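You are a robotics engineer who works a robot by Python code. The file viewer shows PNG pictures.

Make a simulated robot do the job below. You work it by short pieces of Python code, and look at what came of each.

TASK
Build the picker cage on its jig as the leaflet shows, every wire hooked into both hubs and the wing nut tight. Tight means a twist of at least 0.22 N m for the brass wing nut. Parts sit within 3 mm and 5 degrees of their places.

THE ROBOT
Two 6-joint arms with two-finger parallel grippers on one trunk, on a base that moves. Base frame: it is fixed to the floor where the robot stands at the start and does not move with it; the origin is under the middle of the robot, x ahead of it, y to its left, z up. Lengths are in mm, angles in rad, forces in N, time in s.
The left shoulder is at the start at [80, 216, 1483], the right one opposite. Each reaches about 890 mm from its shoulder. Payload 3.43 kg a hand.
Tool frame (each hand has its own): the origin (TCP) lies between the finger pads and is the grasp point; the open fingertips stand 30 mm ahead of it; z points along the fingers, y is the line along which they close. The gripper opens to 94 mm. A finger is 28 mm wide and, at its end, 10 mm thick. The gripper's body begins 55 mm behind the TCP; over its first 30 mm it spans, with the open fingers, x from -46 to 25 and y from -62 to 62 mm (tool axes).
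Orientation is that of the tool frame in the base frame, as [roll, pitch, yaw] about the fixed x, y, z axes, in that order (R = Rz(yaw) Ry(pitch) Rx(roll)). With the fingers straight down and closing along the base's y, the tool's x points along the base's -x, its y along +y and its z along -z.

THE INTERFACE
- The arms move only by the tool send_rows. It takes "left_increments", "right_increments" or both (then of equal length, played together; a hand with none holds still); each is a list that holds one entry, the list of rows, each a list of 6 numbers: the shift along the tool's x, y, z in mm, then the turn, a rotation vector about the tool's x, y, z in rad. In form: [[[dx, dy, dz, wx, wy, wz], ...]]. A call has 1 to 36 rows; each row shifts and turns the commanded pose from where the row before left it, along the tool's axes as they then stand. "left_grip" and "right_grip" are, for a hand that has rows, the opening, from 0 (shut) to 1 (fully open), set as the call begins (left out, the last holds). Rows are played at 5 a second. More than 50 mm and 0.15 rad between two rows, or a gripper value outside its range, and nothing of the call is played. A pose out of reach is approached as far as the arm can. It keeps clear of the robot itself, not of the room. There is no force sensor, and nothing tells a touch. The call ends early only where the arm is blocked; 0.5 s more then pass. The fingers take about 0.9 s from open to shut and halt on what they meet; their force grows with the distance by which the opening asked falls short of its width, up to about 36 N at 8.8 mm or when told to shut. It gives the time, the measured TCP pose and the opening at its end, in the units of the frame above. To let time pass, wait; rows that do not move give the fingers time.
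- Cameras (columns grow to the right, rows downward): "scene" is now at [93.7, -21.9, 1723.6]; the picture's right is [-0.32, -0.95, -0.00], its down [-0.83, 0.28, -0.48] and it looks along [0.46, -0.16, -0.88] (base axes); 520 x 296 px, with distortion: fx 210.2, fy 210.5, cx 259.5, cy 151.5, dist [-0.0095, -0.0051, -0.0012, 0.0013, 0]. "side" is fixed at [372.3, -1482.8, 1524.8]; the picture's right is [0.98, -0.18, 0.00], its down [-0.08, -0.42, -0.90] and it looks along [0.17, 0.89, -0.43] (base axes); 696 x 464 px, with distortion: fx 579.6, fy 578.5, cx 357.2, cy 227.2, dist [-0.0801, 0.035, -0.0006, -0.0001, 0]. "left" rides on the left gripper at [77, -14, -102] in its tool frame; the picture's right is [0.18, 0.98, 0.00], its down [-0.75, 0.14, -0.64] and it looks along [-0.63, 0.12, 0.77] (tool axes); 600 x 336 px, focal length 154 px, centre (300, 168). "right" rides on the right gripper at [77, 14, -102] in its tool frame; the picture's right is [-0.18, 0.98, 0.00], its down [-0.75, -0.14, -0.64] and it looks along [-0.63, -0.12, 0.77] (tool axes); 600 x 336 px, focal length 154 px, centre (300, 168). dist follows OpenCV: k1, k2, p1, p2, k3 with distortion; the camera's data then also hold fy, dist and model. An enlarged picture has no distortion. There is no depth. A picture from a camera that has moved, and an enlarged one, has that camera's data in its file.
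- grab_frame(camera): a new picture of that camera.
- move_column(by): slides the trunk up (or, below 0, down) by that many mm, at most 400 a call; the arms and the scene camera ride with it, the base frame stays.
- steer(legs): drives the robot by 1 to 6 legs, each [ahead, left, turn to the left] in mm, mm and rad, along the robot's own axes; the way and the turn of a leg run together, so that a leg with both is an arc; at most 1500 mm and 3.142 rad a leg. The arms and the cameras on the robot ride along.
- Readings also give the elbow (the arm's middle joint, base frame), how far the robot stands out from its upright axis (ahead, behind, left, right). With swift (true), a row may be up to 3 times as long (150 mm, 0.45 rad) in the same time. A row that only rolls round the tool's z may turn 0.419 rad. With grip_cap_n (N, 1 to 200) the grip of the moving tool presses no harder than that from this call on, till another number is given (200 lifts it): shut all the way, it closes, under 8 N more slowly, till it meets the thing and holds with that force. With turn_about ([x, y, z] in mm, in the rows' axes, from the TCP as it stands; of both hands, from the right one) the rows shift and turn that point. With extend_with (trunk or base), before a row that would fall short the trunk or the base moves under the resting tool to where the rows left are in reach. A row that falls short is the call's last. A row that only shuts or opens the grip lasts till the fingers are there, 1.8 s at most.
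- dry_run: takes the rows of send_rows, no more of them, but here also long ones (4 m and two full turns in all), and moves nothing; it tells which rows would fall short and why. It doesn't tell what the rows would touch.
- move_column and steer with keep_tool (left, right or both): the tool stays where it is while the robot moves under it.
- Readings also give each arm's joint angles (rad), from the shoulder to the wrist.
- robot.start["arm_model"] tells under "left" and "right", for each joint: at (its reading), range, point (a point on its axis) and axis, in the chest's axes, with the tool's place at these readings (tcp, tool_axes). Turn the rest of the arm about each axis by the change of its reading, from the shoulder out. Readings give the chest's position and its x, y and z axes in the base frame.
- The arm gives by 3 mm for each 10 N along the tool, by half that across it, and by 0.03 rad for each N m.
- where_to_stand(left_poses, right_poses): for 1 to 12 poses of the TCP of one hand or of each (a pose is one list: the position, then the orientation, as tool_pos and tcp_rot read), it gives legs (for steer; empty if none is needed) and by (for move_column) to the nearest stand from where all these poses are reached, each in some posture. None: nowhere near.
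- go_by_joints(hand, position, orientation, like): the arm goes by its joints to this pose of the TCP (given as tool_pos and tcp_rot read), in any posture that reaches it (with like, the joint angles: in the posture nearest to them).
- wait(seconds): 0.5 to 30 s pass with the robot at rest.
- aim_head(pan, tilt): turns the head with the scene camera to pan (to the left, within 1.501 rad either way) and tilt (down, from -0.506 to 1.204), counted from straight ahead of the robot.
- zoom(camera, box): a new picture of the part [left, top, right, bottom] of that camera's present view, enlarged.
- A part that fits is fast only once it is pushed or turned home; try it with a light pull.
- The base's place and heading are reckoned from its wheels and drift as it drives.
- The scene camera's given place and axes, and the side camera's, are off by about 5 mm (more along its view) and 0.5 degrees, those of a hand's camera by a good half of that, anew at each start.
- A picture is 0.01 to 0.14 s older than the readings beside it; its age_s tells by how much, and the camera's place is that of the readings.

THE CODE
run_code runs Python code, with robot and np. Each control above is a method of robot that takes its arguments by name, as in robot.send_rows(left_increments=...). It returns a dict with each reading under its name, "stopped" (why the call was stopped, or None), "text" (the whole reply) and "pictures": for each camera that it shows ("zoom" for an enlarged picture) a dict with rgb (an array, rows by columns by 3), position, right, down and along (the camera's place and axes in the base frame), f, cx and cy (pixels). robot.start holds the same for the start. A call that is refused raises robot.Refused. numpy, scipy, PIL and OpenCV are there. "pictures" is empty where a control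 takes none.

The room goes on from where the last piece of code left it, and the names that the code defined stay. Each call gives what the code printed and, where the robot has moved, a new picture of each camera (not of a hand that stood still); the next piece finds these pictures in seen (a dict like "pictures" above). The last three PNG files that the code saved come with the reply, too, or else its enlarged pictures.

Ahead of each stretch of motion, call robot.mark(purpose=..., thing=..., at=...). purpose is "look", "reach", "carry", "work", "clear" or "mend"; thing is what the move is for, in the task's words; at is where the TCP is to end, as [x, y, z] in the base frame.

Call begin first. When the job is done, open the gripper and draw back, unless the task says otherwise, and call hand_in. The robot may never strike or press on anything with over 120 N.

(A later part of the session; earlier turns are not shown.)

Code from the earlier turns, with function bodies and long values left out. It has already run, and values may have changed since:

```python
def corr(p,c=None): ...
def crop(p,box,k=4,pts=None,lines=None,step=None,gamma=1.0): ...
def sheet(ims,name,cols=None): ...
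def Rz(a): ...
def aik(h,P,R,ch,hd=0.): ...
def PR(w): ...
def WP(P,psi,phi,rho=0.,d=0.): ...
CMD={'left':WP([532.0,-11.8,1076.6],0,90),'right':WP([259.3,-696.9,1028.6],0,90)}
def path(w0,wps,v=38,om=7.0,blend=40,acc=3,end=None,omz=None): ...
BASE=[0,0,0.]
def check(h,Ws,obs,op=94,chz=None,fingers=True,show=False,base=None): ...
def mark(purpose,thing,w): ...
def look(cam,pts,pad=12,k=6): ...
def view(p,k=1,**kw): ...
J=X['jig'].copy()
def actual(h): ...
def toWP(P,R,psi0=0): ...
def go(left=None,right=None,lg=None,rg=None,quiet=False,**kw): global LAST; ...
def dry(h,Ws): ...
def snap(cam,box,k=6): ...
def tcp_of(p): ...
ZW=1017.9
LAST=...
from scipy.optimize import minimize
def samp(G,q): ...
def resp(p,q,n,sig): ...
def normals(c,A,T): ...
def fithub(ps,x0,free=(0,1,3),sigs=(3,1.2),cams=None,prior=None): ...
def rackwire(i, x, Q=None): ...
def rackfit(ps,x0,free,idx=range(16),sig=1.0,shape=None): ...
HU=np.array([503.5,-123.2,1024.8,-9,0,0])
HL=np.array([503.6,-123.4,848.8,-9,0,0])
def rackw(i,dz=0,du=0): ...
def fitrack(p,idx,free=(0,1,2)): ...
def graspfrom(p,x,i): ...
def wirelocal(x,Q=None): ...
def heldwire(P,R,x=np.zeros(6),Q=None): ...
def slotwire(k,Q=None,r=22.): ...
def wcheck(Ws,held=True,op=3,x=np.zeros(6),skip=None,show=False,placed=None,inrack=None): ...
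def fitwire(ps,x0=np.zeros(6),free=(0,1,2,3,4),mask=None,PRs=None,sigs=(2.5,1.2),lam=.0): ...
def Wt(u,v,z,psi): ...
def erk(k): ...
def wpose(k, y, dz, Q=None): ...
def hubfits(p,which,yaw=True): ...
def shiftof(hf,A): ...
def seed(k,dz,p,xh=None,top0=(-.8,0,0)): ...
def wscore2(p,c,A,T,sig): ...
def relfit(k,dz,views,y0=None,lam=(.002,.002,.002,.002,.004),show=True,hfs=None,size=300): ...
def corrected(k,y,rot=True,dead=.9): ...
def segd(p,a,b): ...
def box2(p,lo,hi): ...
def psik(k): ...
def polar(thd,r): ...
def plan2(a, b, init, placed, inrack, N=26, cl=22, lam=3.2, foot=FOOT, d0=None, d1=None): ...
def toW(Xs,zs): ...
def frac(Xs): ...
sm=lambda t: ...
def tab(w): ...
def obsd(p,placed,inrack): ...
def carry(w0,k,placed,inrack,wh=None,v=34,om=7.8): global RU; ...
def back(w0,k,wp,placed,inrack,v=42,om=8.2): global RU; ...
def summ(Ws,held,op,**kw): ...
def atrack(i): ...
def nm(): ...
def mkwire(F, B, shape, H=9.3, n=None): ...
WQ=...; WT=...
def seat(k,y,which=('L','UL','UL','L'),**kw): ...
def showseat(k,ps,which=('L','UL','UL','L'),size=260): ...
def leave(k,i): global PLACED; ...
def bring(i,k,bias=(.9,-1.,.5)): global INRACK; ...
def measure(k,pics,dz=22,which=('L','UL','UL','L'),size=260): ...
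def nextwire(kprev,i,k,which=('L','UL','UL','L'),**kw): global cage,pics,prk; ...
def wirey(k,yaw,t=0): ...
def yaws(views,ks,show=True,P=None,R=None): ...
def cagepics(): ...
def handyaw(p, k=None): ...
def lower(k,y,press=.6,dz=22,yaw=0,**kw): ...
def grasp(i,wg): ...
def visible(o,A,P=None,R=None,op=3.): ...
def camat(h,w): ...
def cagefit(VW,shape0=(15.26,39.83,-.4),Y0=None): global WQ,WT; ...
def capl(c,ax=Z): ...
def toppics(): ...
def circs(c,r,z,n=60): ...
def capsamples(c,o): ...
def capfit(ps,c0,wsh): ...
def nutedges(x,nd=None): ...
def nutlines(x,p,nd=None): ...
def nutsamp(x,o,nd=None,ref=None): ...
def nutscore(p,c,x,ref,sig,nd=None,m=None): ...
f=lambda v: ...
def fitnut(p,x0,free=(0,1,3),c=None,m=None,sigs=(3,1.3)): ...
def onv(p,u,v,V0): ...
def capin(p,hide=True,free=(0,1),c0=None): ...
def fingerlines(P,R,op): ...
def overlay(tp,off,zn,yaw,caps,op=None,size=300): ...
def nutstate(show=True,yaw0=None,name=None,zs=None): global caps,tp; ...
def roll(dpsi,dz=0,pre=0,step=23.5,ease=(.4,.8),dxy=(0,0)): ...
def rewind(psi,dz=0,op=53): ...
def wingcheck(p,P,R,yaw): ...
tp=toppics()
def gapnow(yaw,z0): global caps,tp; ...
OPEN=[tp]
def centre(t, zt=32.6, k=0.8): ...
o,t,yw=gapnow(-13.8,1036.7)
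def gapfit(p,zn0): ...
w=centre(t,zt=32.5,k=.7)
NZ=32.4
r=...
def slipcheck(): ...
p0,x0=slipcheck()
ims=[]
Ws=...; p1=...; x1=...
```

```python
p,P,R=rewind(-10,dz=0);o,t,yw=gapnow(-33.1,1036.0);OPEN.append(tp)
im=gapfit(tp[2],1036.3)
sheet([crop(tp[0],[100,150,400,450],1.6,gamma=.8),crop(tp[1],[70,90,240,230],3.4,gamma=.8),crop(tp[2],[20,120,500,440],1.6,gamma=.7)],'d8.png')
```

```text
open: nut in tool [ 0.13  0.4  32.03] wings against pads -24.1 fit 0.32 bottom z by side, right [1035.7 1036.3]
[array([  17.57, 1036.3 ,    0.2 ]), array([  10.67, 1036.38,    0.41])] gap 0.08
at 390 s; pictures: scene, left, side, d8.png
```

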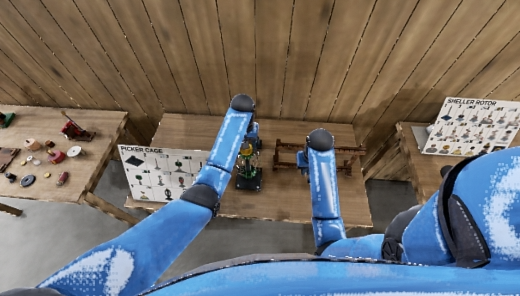

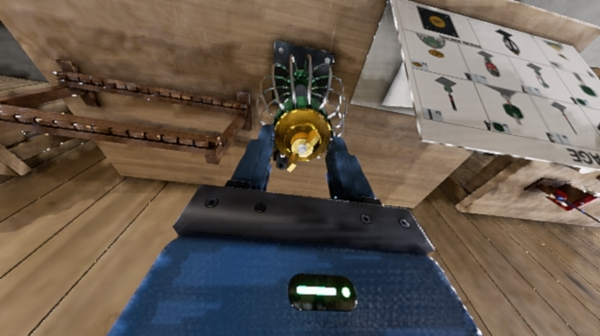

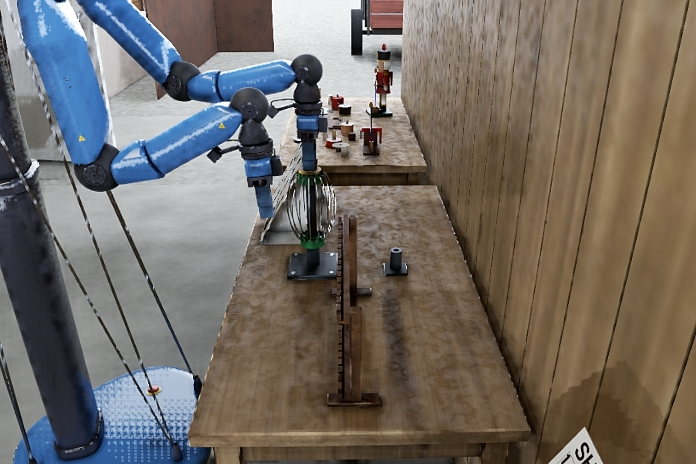

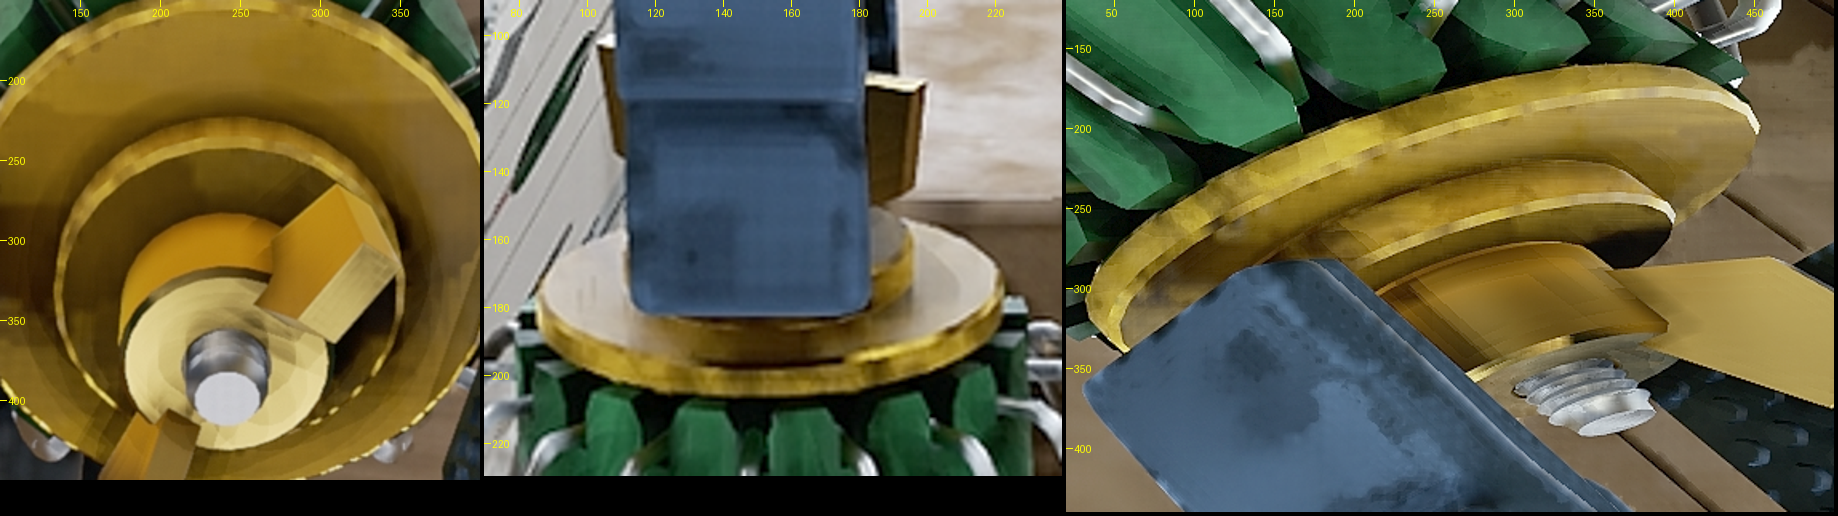

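```python
NZ=32.1
r=go(left=[CMD['left']],lg=0,quiet=True);print('grip',r['left_grip_width']);assert 17<r['left_grip_width']<21.5
p0,x0=slipcheck();ims=[]
for step in (35,35,35):
    Ws=roll(-step,dz=-.05,step=9,ease=(.6,));mark('work','wing nut',Ws[-1]);go(left=Ws,quiet=True)
    p1,x1=slipcheck();ims.append(crop(p1,[100,30,400,380],1.5,gamma=.8,lines=nutlines(x1,p1)))
    if x1[3]-CMD['left'][3]>-19: break
sheet(ims,nm())
```

```text
grip 19.0
hand -10.0 wings against pads -24.0 nut angle -34.1 fit 0.23 in tool [ 0.11 -0.09 32.1 ] yaw err [np.float64(-0.21), np.float64(-0.13)] j7-j1 err deg [ 0.29 -0.43] grip 19.0
hand -45.0 wings against pads -15.0 nut angle -59.4 fit 0.26 in tool [ 0.03  0.03 32.1 ] yaw err [np.float64(0.35), np.float64(0.55)] j7-j1 err deg [0.18 0.25] grip 19.3
at 394 s; pictures: scene, left, side, a65.png
```

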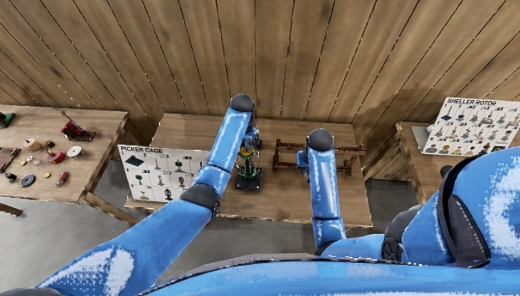

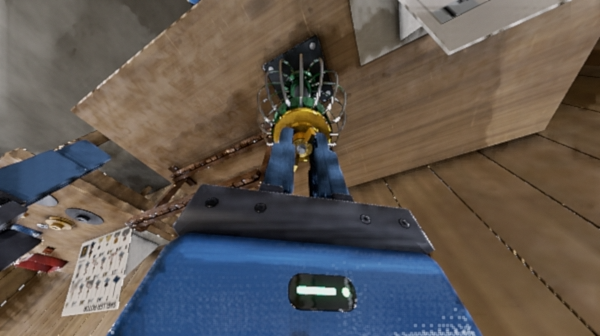

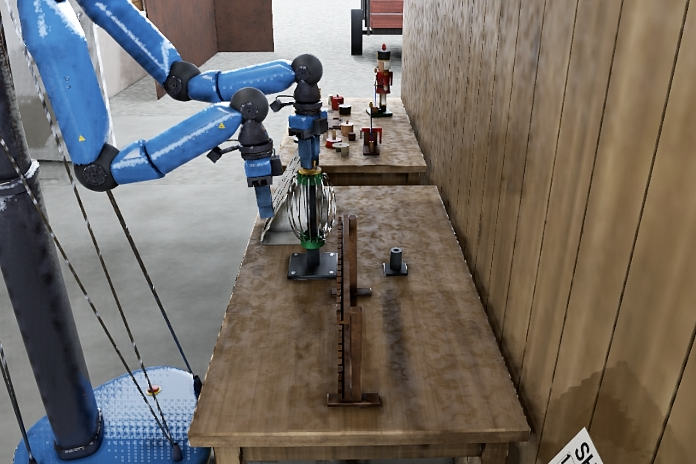

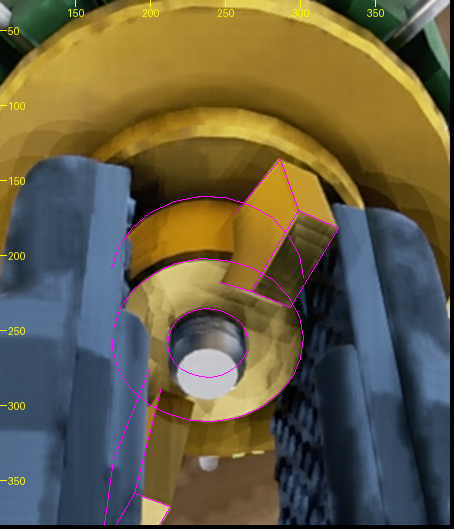

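```python
Ws=np.vstack([CMD['left'],roll(-22,step=6,ease=(.6,))]);mark('work','wing nut',Ws[-1]);go(left=Ws,lg=0,grip_cap_n=200,quiet=True)
p2,x2=slipcheck();sheet([crop(p2,[100,30,400,380],1.5,gamma=.8,lines=nutlines(x2,p2))],nm())
print(LAST['text'][:900])
```

```text
hand -67.0 wings against pads 4.1 nut angle -62.8 fit 0.31 in tool [ 0.57 -0.08 32.1 ] yaw err [np.float64(-0.05), np.float64(0.04)] j7-j1 err deg [ 0.18 -0.15] grip 19.6
time: 395.2
left_tool_pos: [503.2, -126.0, 1069.1]
left_tcp_rot: [-3.14, -0.003, 1.976]
left_grip_width: 19.6
left_joint angles: [-0.506, 0.649, 0.0, 1.152, 0.0, -1.803, -0.782]
left_elbow: [207.3, -8.7, 1239.9]
right_tool_pos: [385.6, -349.9, 1045.3]
right_tcp_rot: [-3.135, 0.083, 3.091]
right_grip_width: 8.8
right_joint angles: [0.141, -0.005, 0.0, 2.033, -0.009, -1.944, 0.031]
right_elbow: [67.6, -343.1, 1144.2]
left joints allow a turn about the tool's z of: [2.094, -3.665]
trunk travel left (down, up): [-836.0, 4.0]
robot x, y, heading: [-76.7, -139.6, 0.129]
stands out: [628.0, 399.0, 380.0, 377.0]
chest position: [-74.1, -138.1, 1504.6]
chest axes: [[0.9924, 0.1234, -0.0001], [-0.1234, 0.9924, 0.0001], [0.0001, -0.0001, 1.0]]
head pan, tilt: [-0.201, 1.0]
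at 395 s; pictures: scene, left, side, a66.png
```

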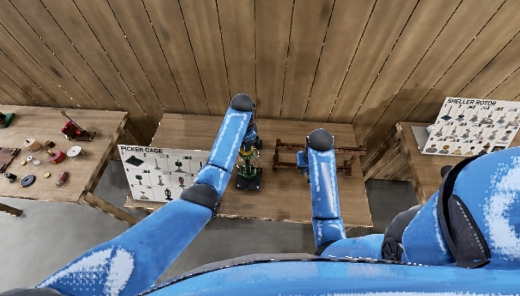

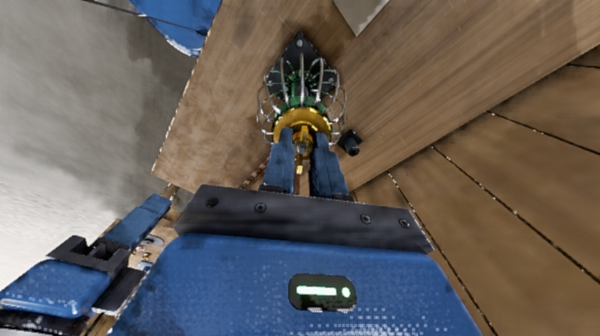

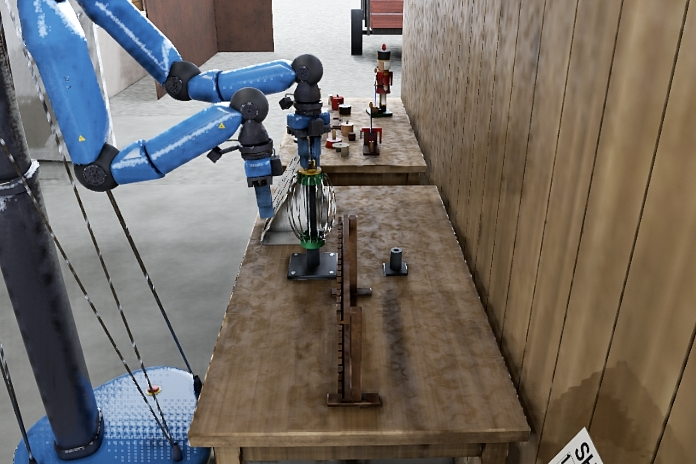

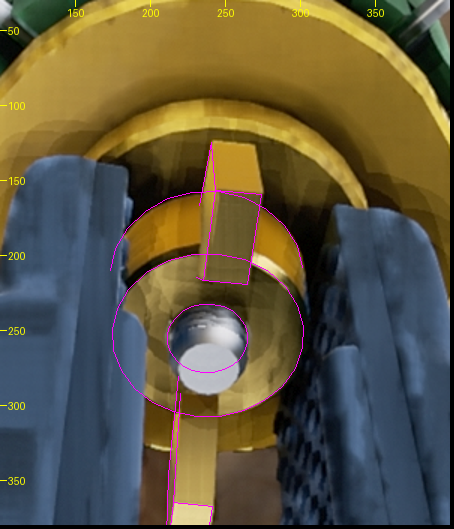

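```python
def give():
    e=actual('left');q=np.array(LAST['left_joint angles']);s=aik('left',*PR(CMD['left']),[BASE[0],BASE[1],LAST['chest position'][2]],BASE[2])[0];j=np.degrees(q-s)[6]+.1
    return float(np.mean([e[0][5]-.03,e[1][5]-.03,j]))
ims=[]
for step in (24,3.5,3.5,3.5):
    Ws=roll(-step,step=6,ease=(.6,));mark('work','wing nut',Ws[-1]);go(left=Ws,quiet=True)
    p3,x3=slipcheck();g=give();print('   give',round(g,2),'deg =',round(np.radians(g)/.03,2),'N m');ims.append(crop(p3,[100,30,400,380],1.2,gamma=.8,lines=nutlines(x3,p3)))
    if g>.6 or x3[3]<-72: break
sheet(ims,nm())
```

```text
hand -91.0 wings against pads 25.7 nut angle -64.4 fit 0.26 in tool [ 0.33  0.03 32.1 ] yaw err [np.float64(0.97), np.float64(0.94)] j7-j1 err deg [0.06 0.76] grip 18.7
   give 0.9 deg = 0.53 N m
at 396 s; pictures: scene, left, side, a67.png
```

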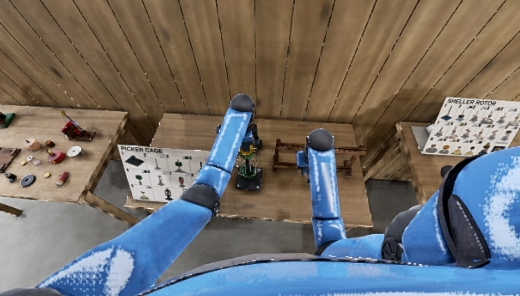

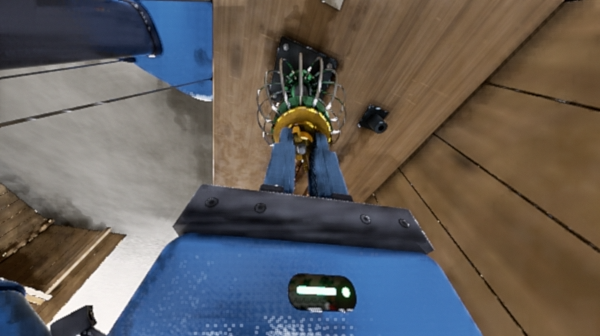

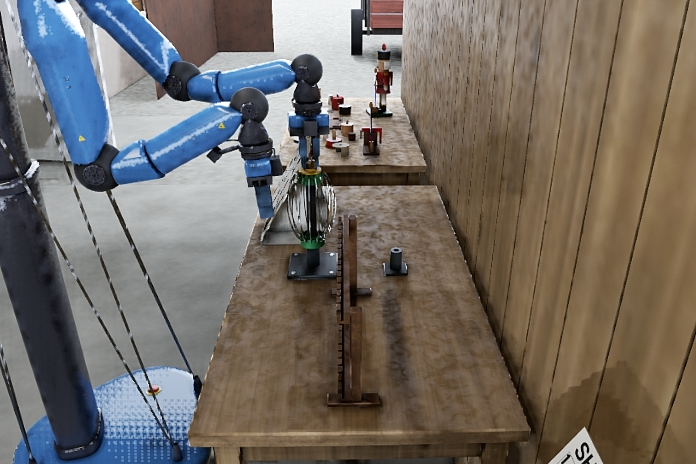

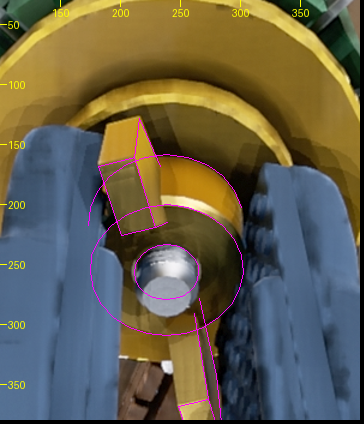

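```python
w0=CMD['left'].copy();wp=WP([520,120,1105],-40,88)
Ws=path(w0,[w0+[0,0,50,0,0,0],wp],v=38,om=7.5,blend=12,acc=3,end=4);print([np.round(w[:4]).tolist() for w in Ws]);check('left',Ws[2:],['cage','sp1'],op=52);print(dry('left',Ws)[:80])
mark('clear','wing nut',wp);r=go(left=[w0],lg=52,quiet=True);assert r['left_grip_width']>49
lA=snap('left',[245,60,365,180])
go(left=Ws)
dD=snap('side',[270,150,350,277]);sD=snap('scene',[222,130,275,200]);rD=snap('right',[385,80,575,250]);lD=look('left',[[J[0]+a,J[1]+b,z] for a in(-60,60) for b in (-60,60) for z in (880,960)]+[[J[0],J[1],1075],[J[0],J[1],810]],pad=8)
sheet([crop(dD,[80,30,420,700],1.45,gamma=.8),crop(sD,[40,40,280,320],3.4,gamma=.8),crop(rD,[60,60,1060,930],1,gamma=.75)],'e1.png')
```

```text
[[502.0, -126.0, 1083.0, -91.0], [502.0, -126.0, 1106.0, -91.0], [504.0, -101.0, 1119.0, -86.0], [506.0, -67.0, 1117.0, -79.0], [509.0, -33.0, 1115.0, -72.0], [511.0, 1.0, 1113.0, -65.0], [514.0, 35.0, 1110.0, -58.0], [516.0, 69.0, 1108.0, -51.0], [518.0, 95.0, 1107.0, -45.0], [519.0, 112.0, 1106.0, -42.0], [520.0, 120.0, 1105.0, -40.0]]
left 9 rows; clearance 42 to sp1 at row 0; joint margin 0.03 at row 3; max dq 0.06 end q [-0.05  0.58  0.    1.39  0.03 -1.94 -0.75]
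every row is in reach
left t 399.8 cmd [ 520.  120. 1105.  -40.   88.    0.] err [ 2.02  2.31 -1.7 ] [-0.12  0.09  0.16] grip 52.0 q [-0.05  0.58  0.    1.38  0.03 -1.94 -0.76] chest [-73.8, -137.8, 1504.6]
at 400 s; pictures: scene, left, side
```

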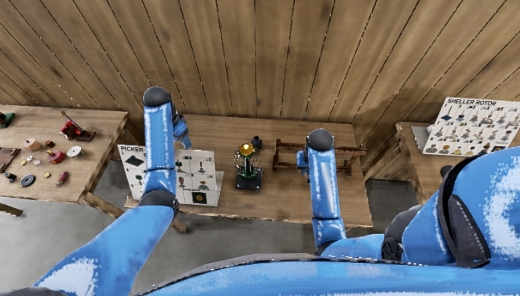

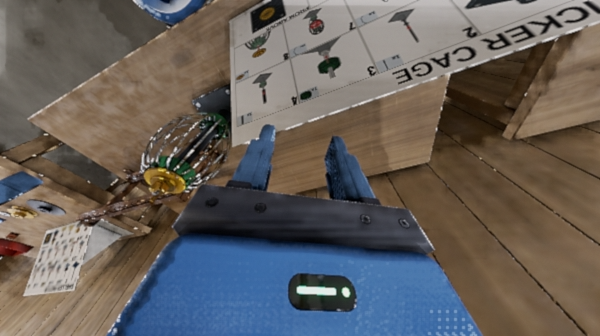

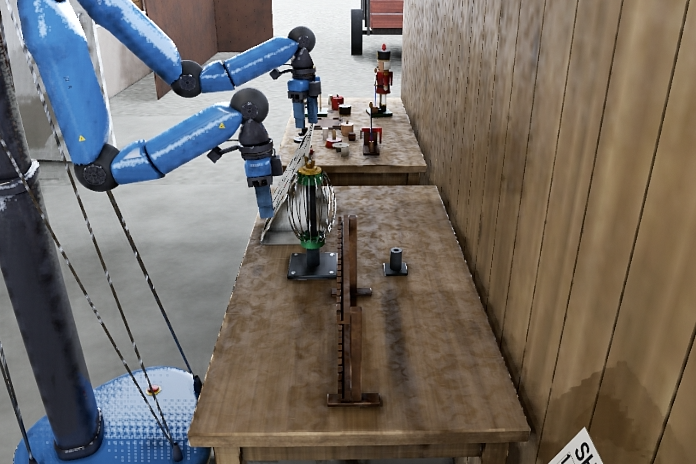

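View /workdir/runs/start0/e1.png

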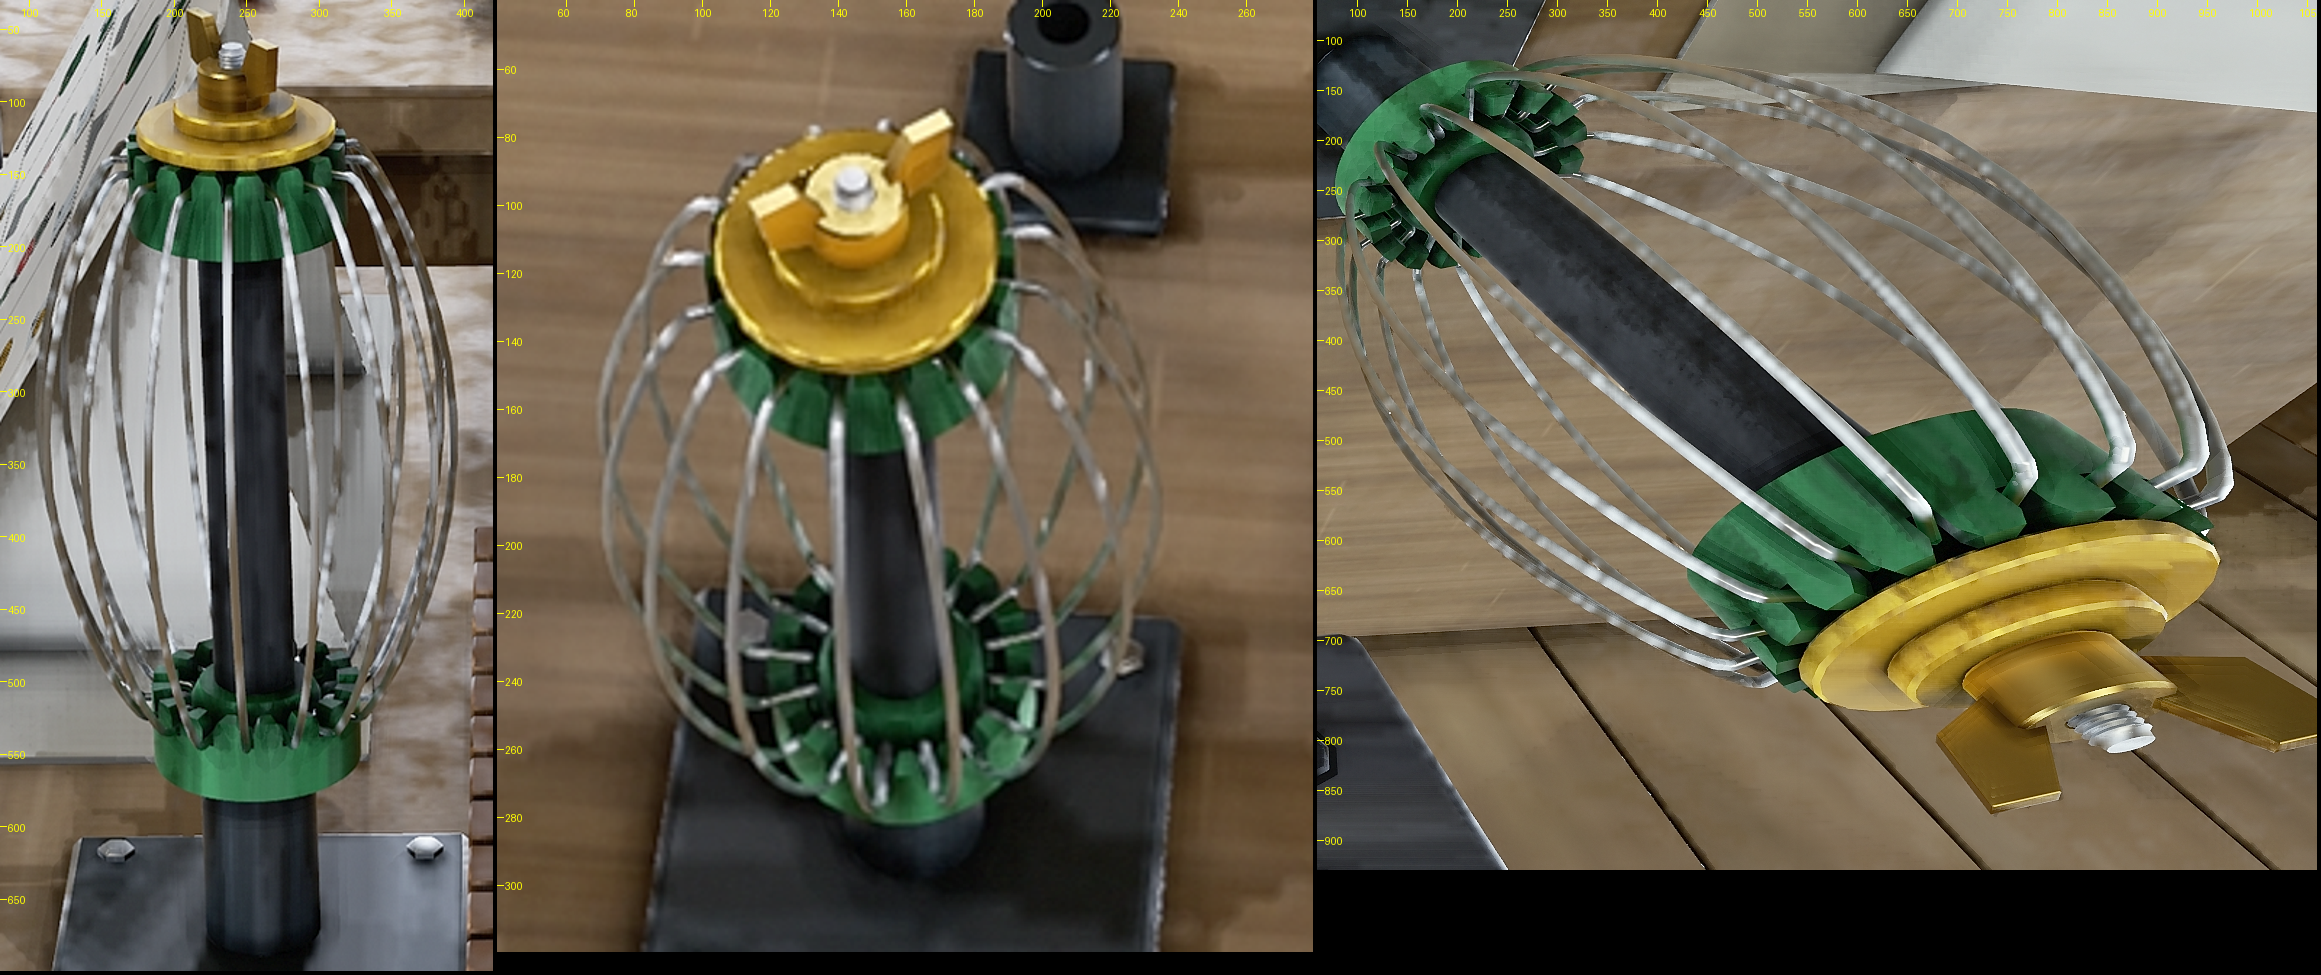

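```python
HU0,HL0=list(HU),list(HL)
def hubfits2(p):
    o={}
    for n,H in (('U',HU),('L',HL)):
        x,s_=max((fithub([p],np.array(H,float)+[0,0,0,dy,0,0],free=(0,1,3)) for dy in (0,-2.5)),key=lambda r:r[1]);o[n]=(x,x[:3]-np.array([J[0],J[1],H[2]]),s_)
    return o
VW=[(p,corr(p),hubfits2(p)) for p in (dD,lD,sD,rD)]
for p,c,hf in VW: print(p['cam'],{n:(v[1][:2].round(1).tolist(),float(round(v[0][3],1)),float(round(v[2],2))) for n,v in hf.items()})
yU=VW[0][2]['U'][0][3]+9;yL=VW[0][2]['L'][0][3]+9
def wirey(k,yaw,t=0):
    B=erk(k);Rm=Rz(np.radians(yaw));pv=np.array([6.,0,0]);f=np.clip(-WQ[:,2]/176,0,1);L=(WQ-pv)@Rm.T+pv;L[:,1]+=t+28*np.radians(yU*(1-f)+yL*f)
    return np.array([J[0],J[1],ZW])+B[0]*22+L@B,WT@Rm.T@B
print('hub turns',round(yU,2),round(yL,2))
Y,sh=cagefit(VW,shape0=(16.76,40.45,0.))
L=[[wirey(k,Y[k])[0]+shiftof(hf,wirey(k,0)[0]) for k in range(16)] for p,c,hf in VW]
sheet([crop(dD,[80,100,420,620],1.7,gamma=.8,lines=L[0]),crop(sD,[50,60,250,300],3.7,gamma=.8,lines=L[2]),view(lD,1,gamma=.75,lines=L[1])],'e2.png')
```

```text
side {'U': ([-0.5, 0.5], -11.1, 0.3), 'L': ([-0.2, 0.2], -11.0, 0.32)}
left {'U': ([1.5, 1.5], -11.0, 0.24), 'L': ([1.3, 1.4], -11.1, 0.24)}
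scene {'U': ([0.8, 0.4], -11.5, 0.25), 'L': ([0.3, -0.3], -10.9, 0.29)}
right {'U': ([1.8, 0.7], -10.8, 0.24), 'L': ([1.0, -1.3], -11.1, 0.29)}
hub turns -2.09 -2.02
[16.98 40.24 -0.03] -11.61
[17.   40.23 -0.01] -11.63
0 -0.75 by view [ 4.5  -1.    6.75 -0.75] [0.29 0.15 0.02 0.15]
1 -0.5 by view [-2.   -3.75 -0.5  -0.5 ] [0.22 0.15 0.02 0.19]
2 -2.5 by view [-2.5  -2.75 -5.75 -8.  ] [0.28 0.21 0.08 0.  ]
3 -1.75 by view [-1.75 -1.5  -4.25 -8.  ] [0.15 0.22 0.15 0.  ]
4 -2.5 by view [-8.  -2.5 -4.  -2.5] [0.   0.33 0.13 0.16]
5 -1.75 by view [-7.25 -1.5  -6.75 -1.75] [0.23 0.44 0.19 0.14]
6 -1.75 by view [-1.75 -1.5  -3.75 -0.5 ] [0.25 0.29 0.26 0.15]
7 -2.0 by view [-2.75 -1.75 -1.75 -8.  ] [0.24 0.18 0.28 0.14]
8 0.75 by view [-5.    2.25  1.25 -0.75] [0.25 0.11 0.29 0.13]
9 -1.75 by view [-0.25  1.75 -1.5  -2.  ] [0.2  0.13 0.28 0.16]
10 -1.0 by view [-0.25 -0.25 -1.   -1.25] [0.28 0.16 0.26 0.37]
11 -1.0 by view [-1.25 -1.5   0.5  -1.  ] [0.33 0.15 0.19 0.28]
12 -0.25 by view [-0.5  -0.5   2.25  1.25] [0.47 0.09 0.12 0.17]
13 -0.75 by view [-1.  -8.   1.5  1.5] [0.34 0.   0.13 0.14]
14 0.75 by view [0.5 0.  3.  4. ] [0.23 0.17 0.17 0.18]
15 -1.25 by view [-1.   -1.5   6.75  0.5 ] [0.2  0.21 0.09 0.16]
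at 400 s; pictures: none, as the robot has not moved
```

View /workdir/runs/start0/e2.png

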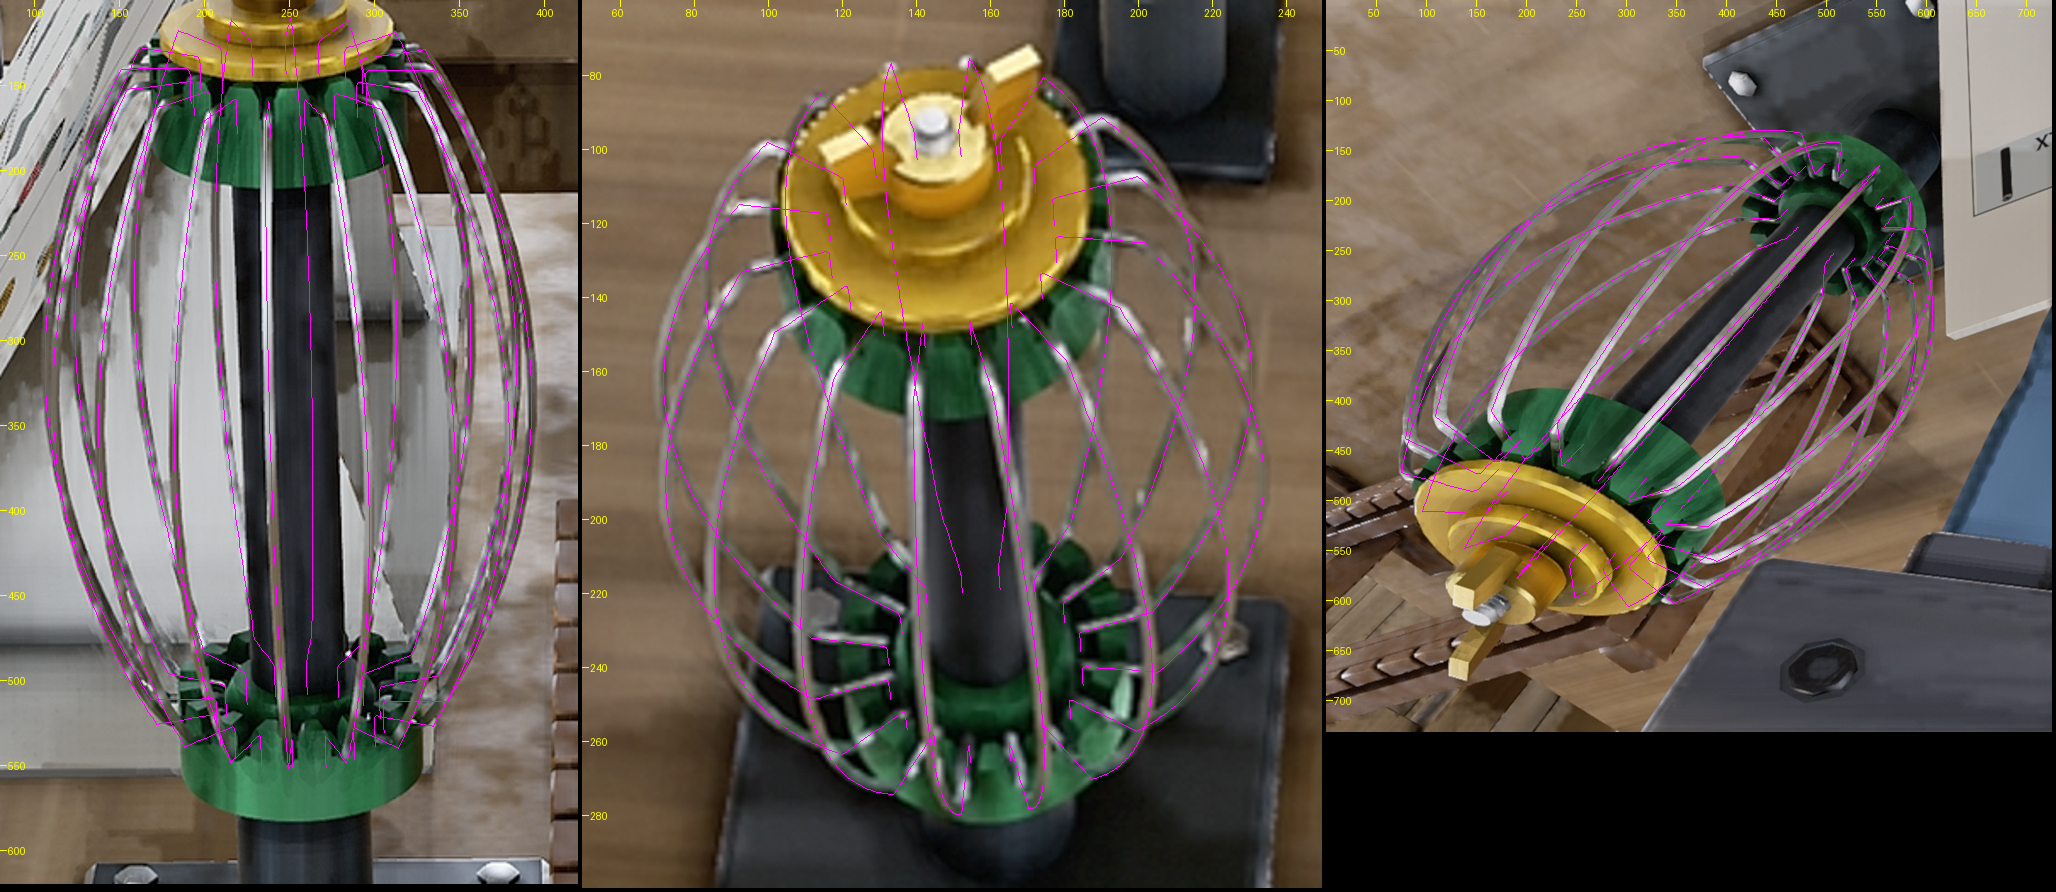

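Request:
hand_in()

```text
Handed in.
```

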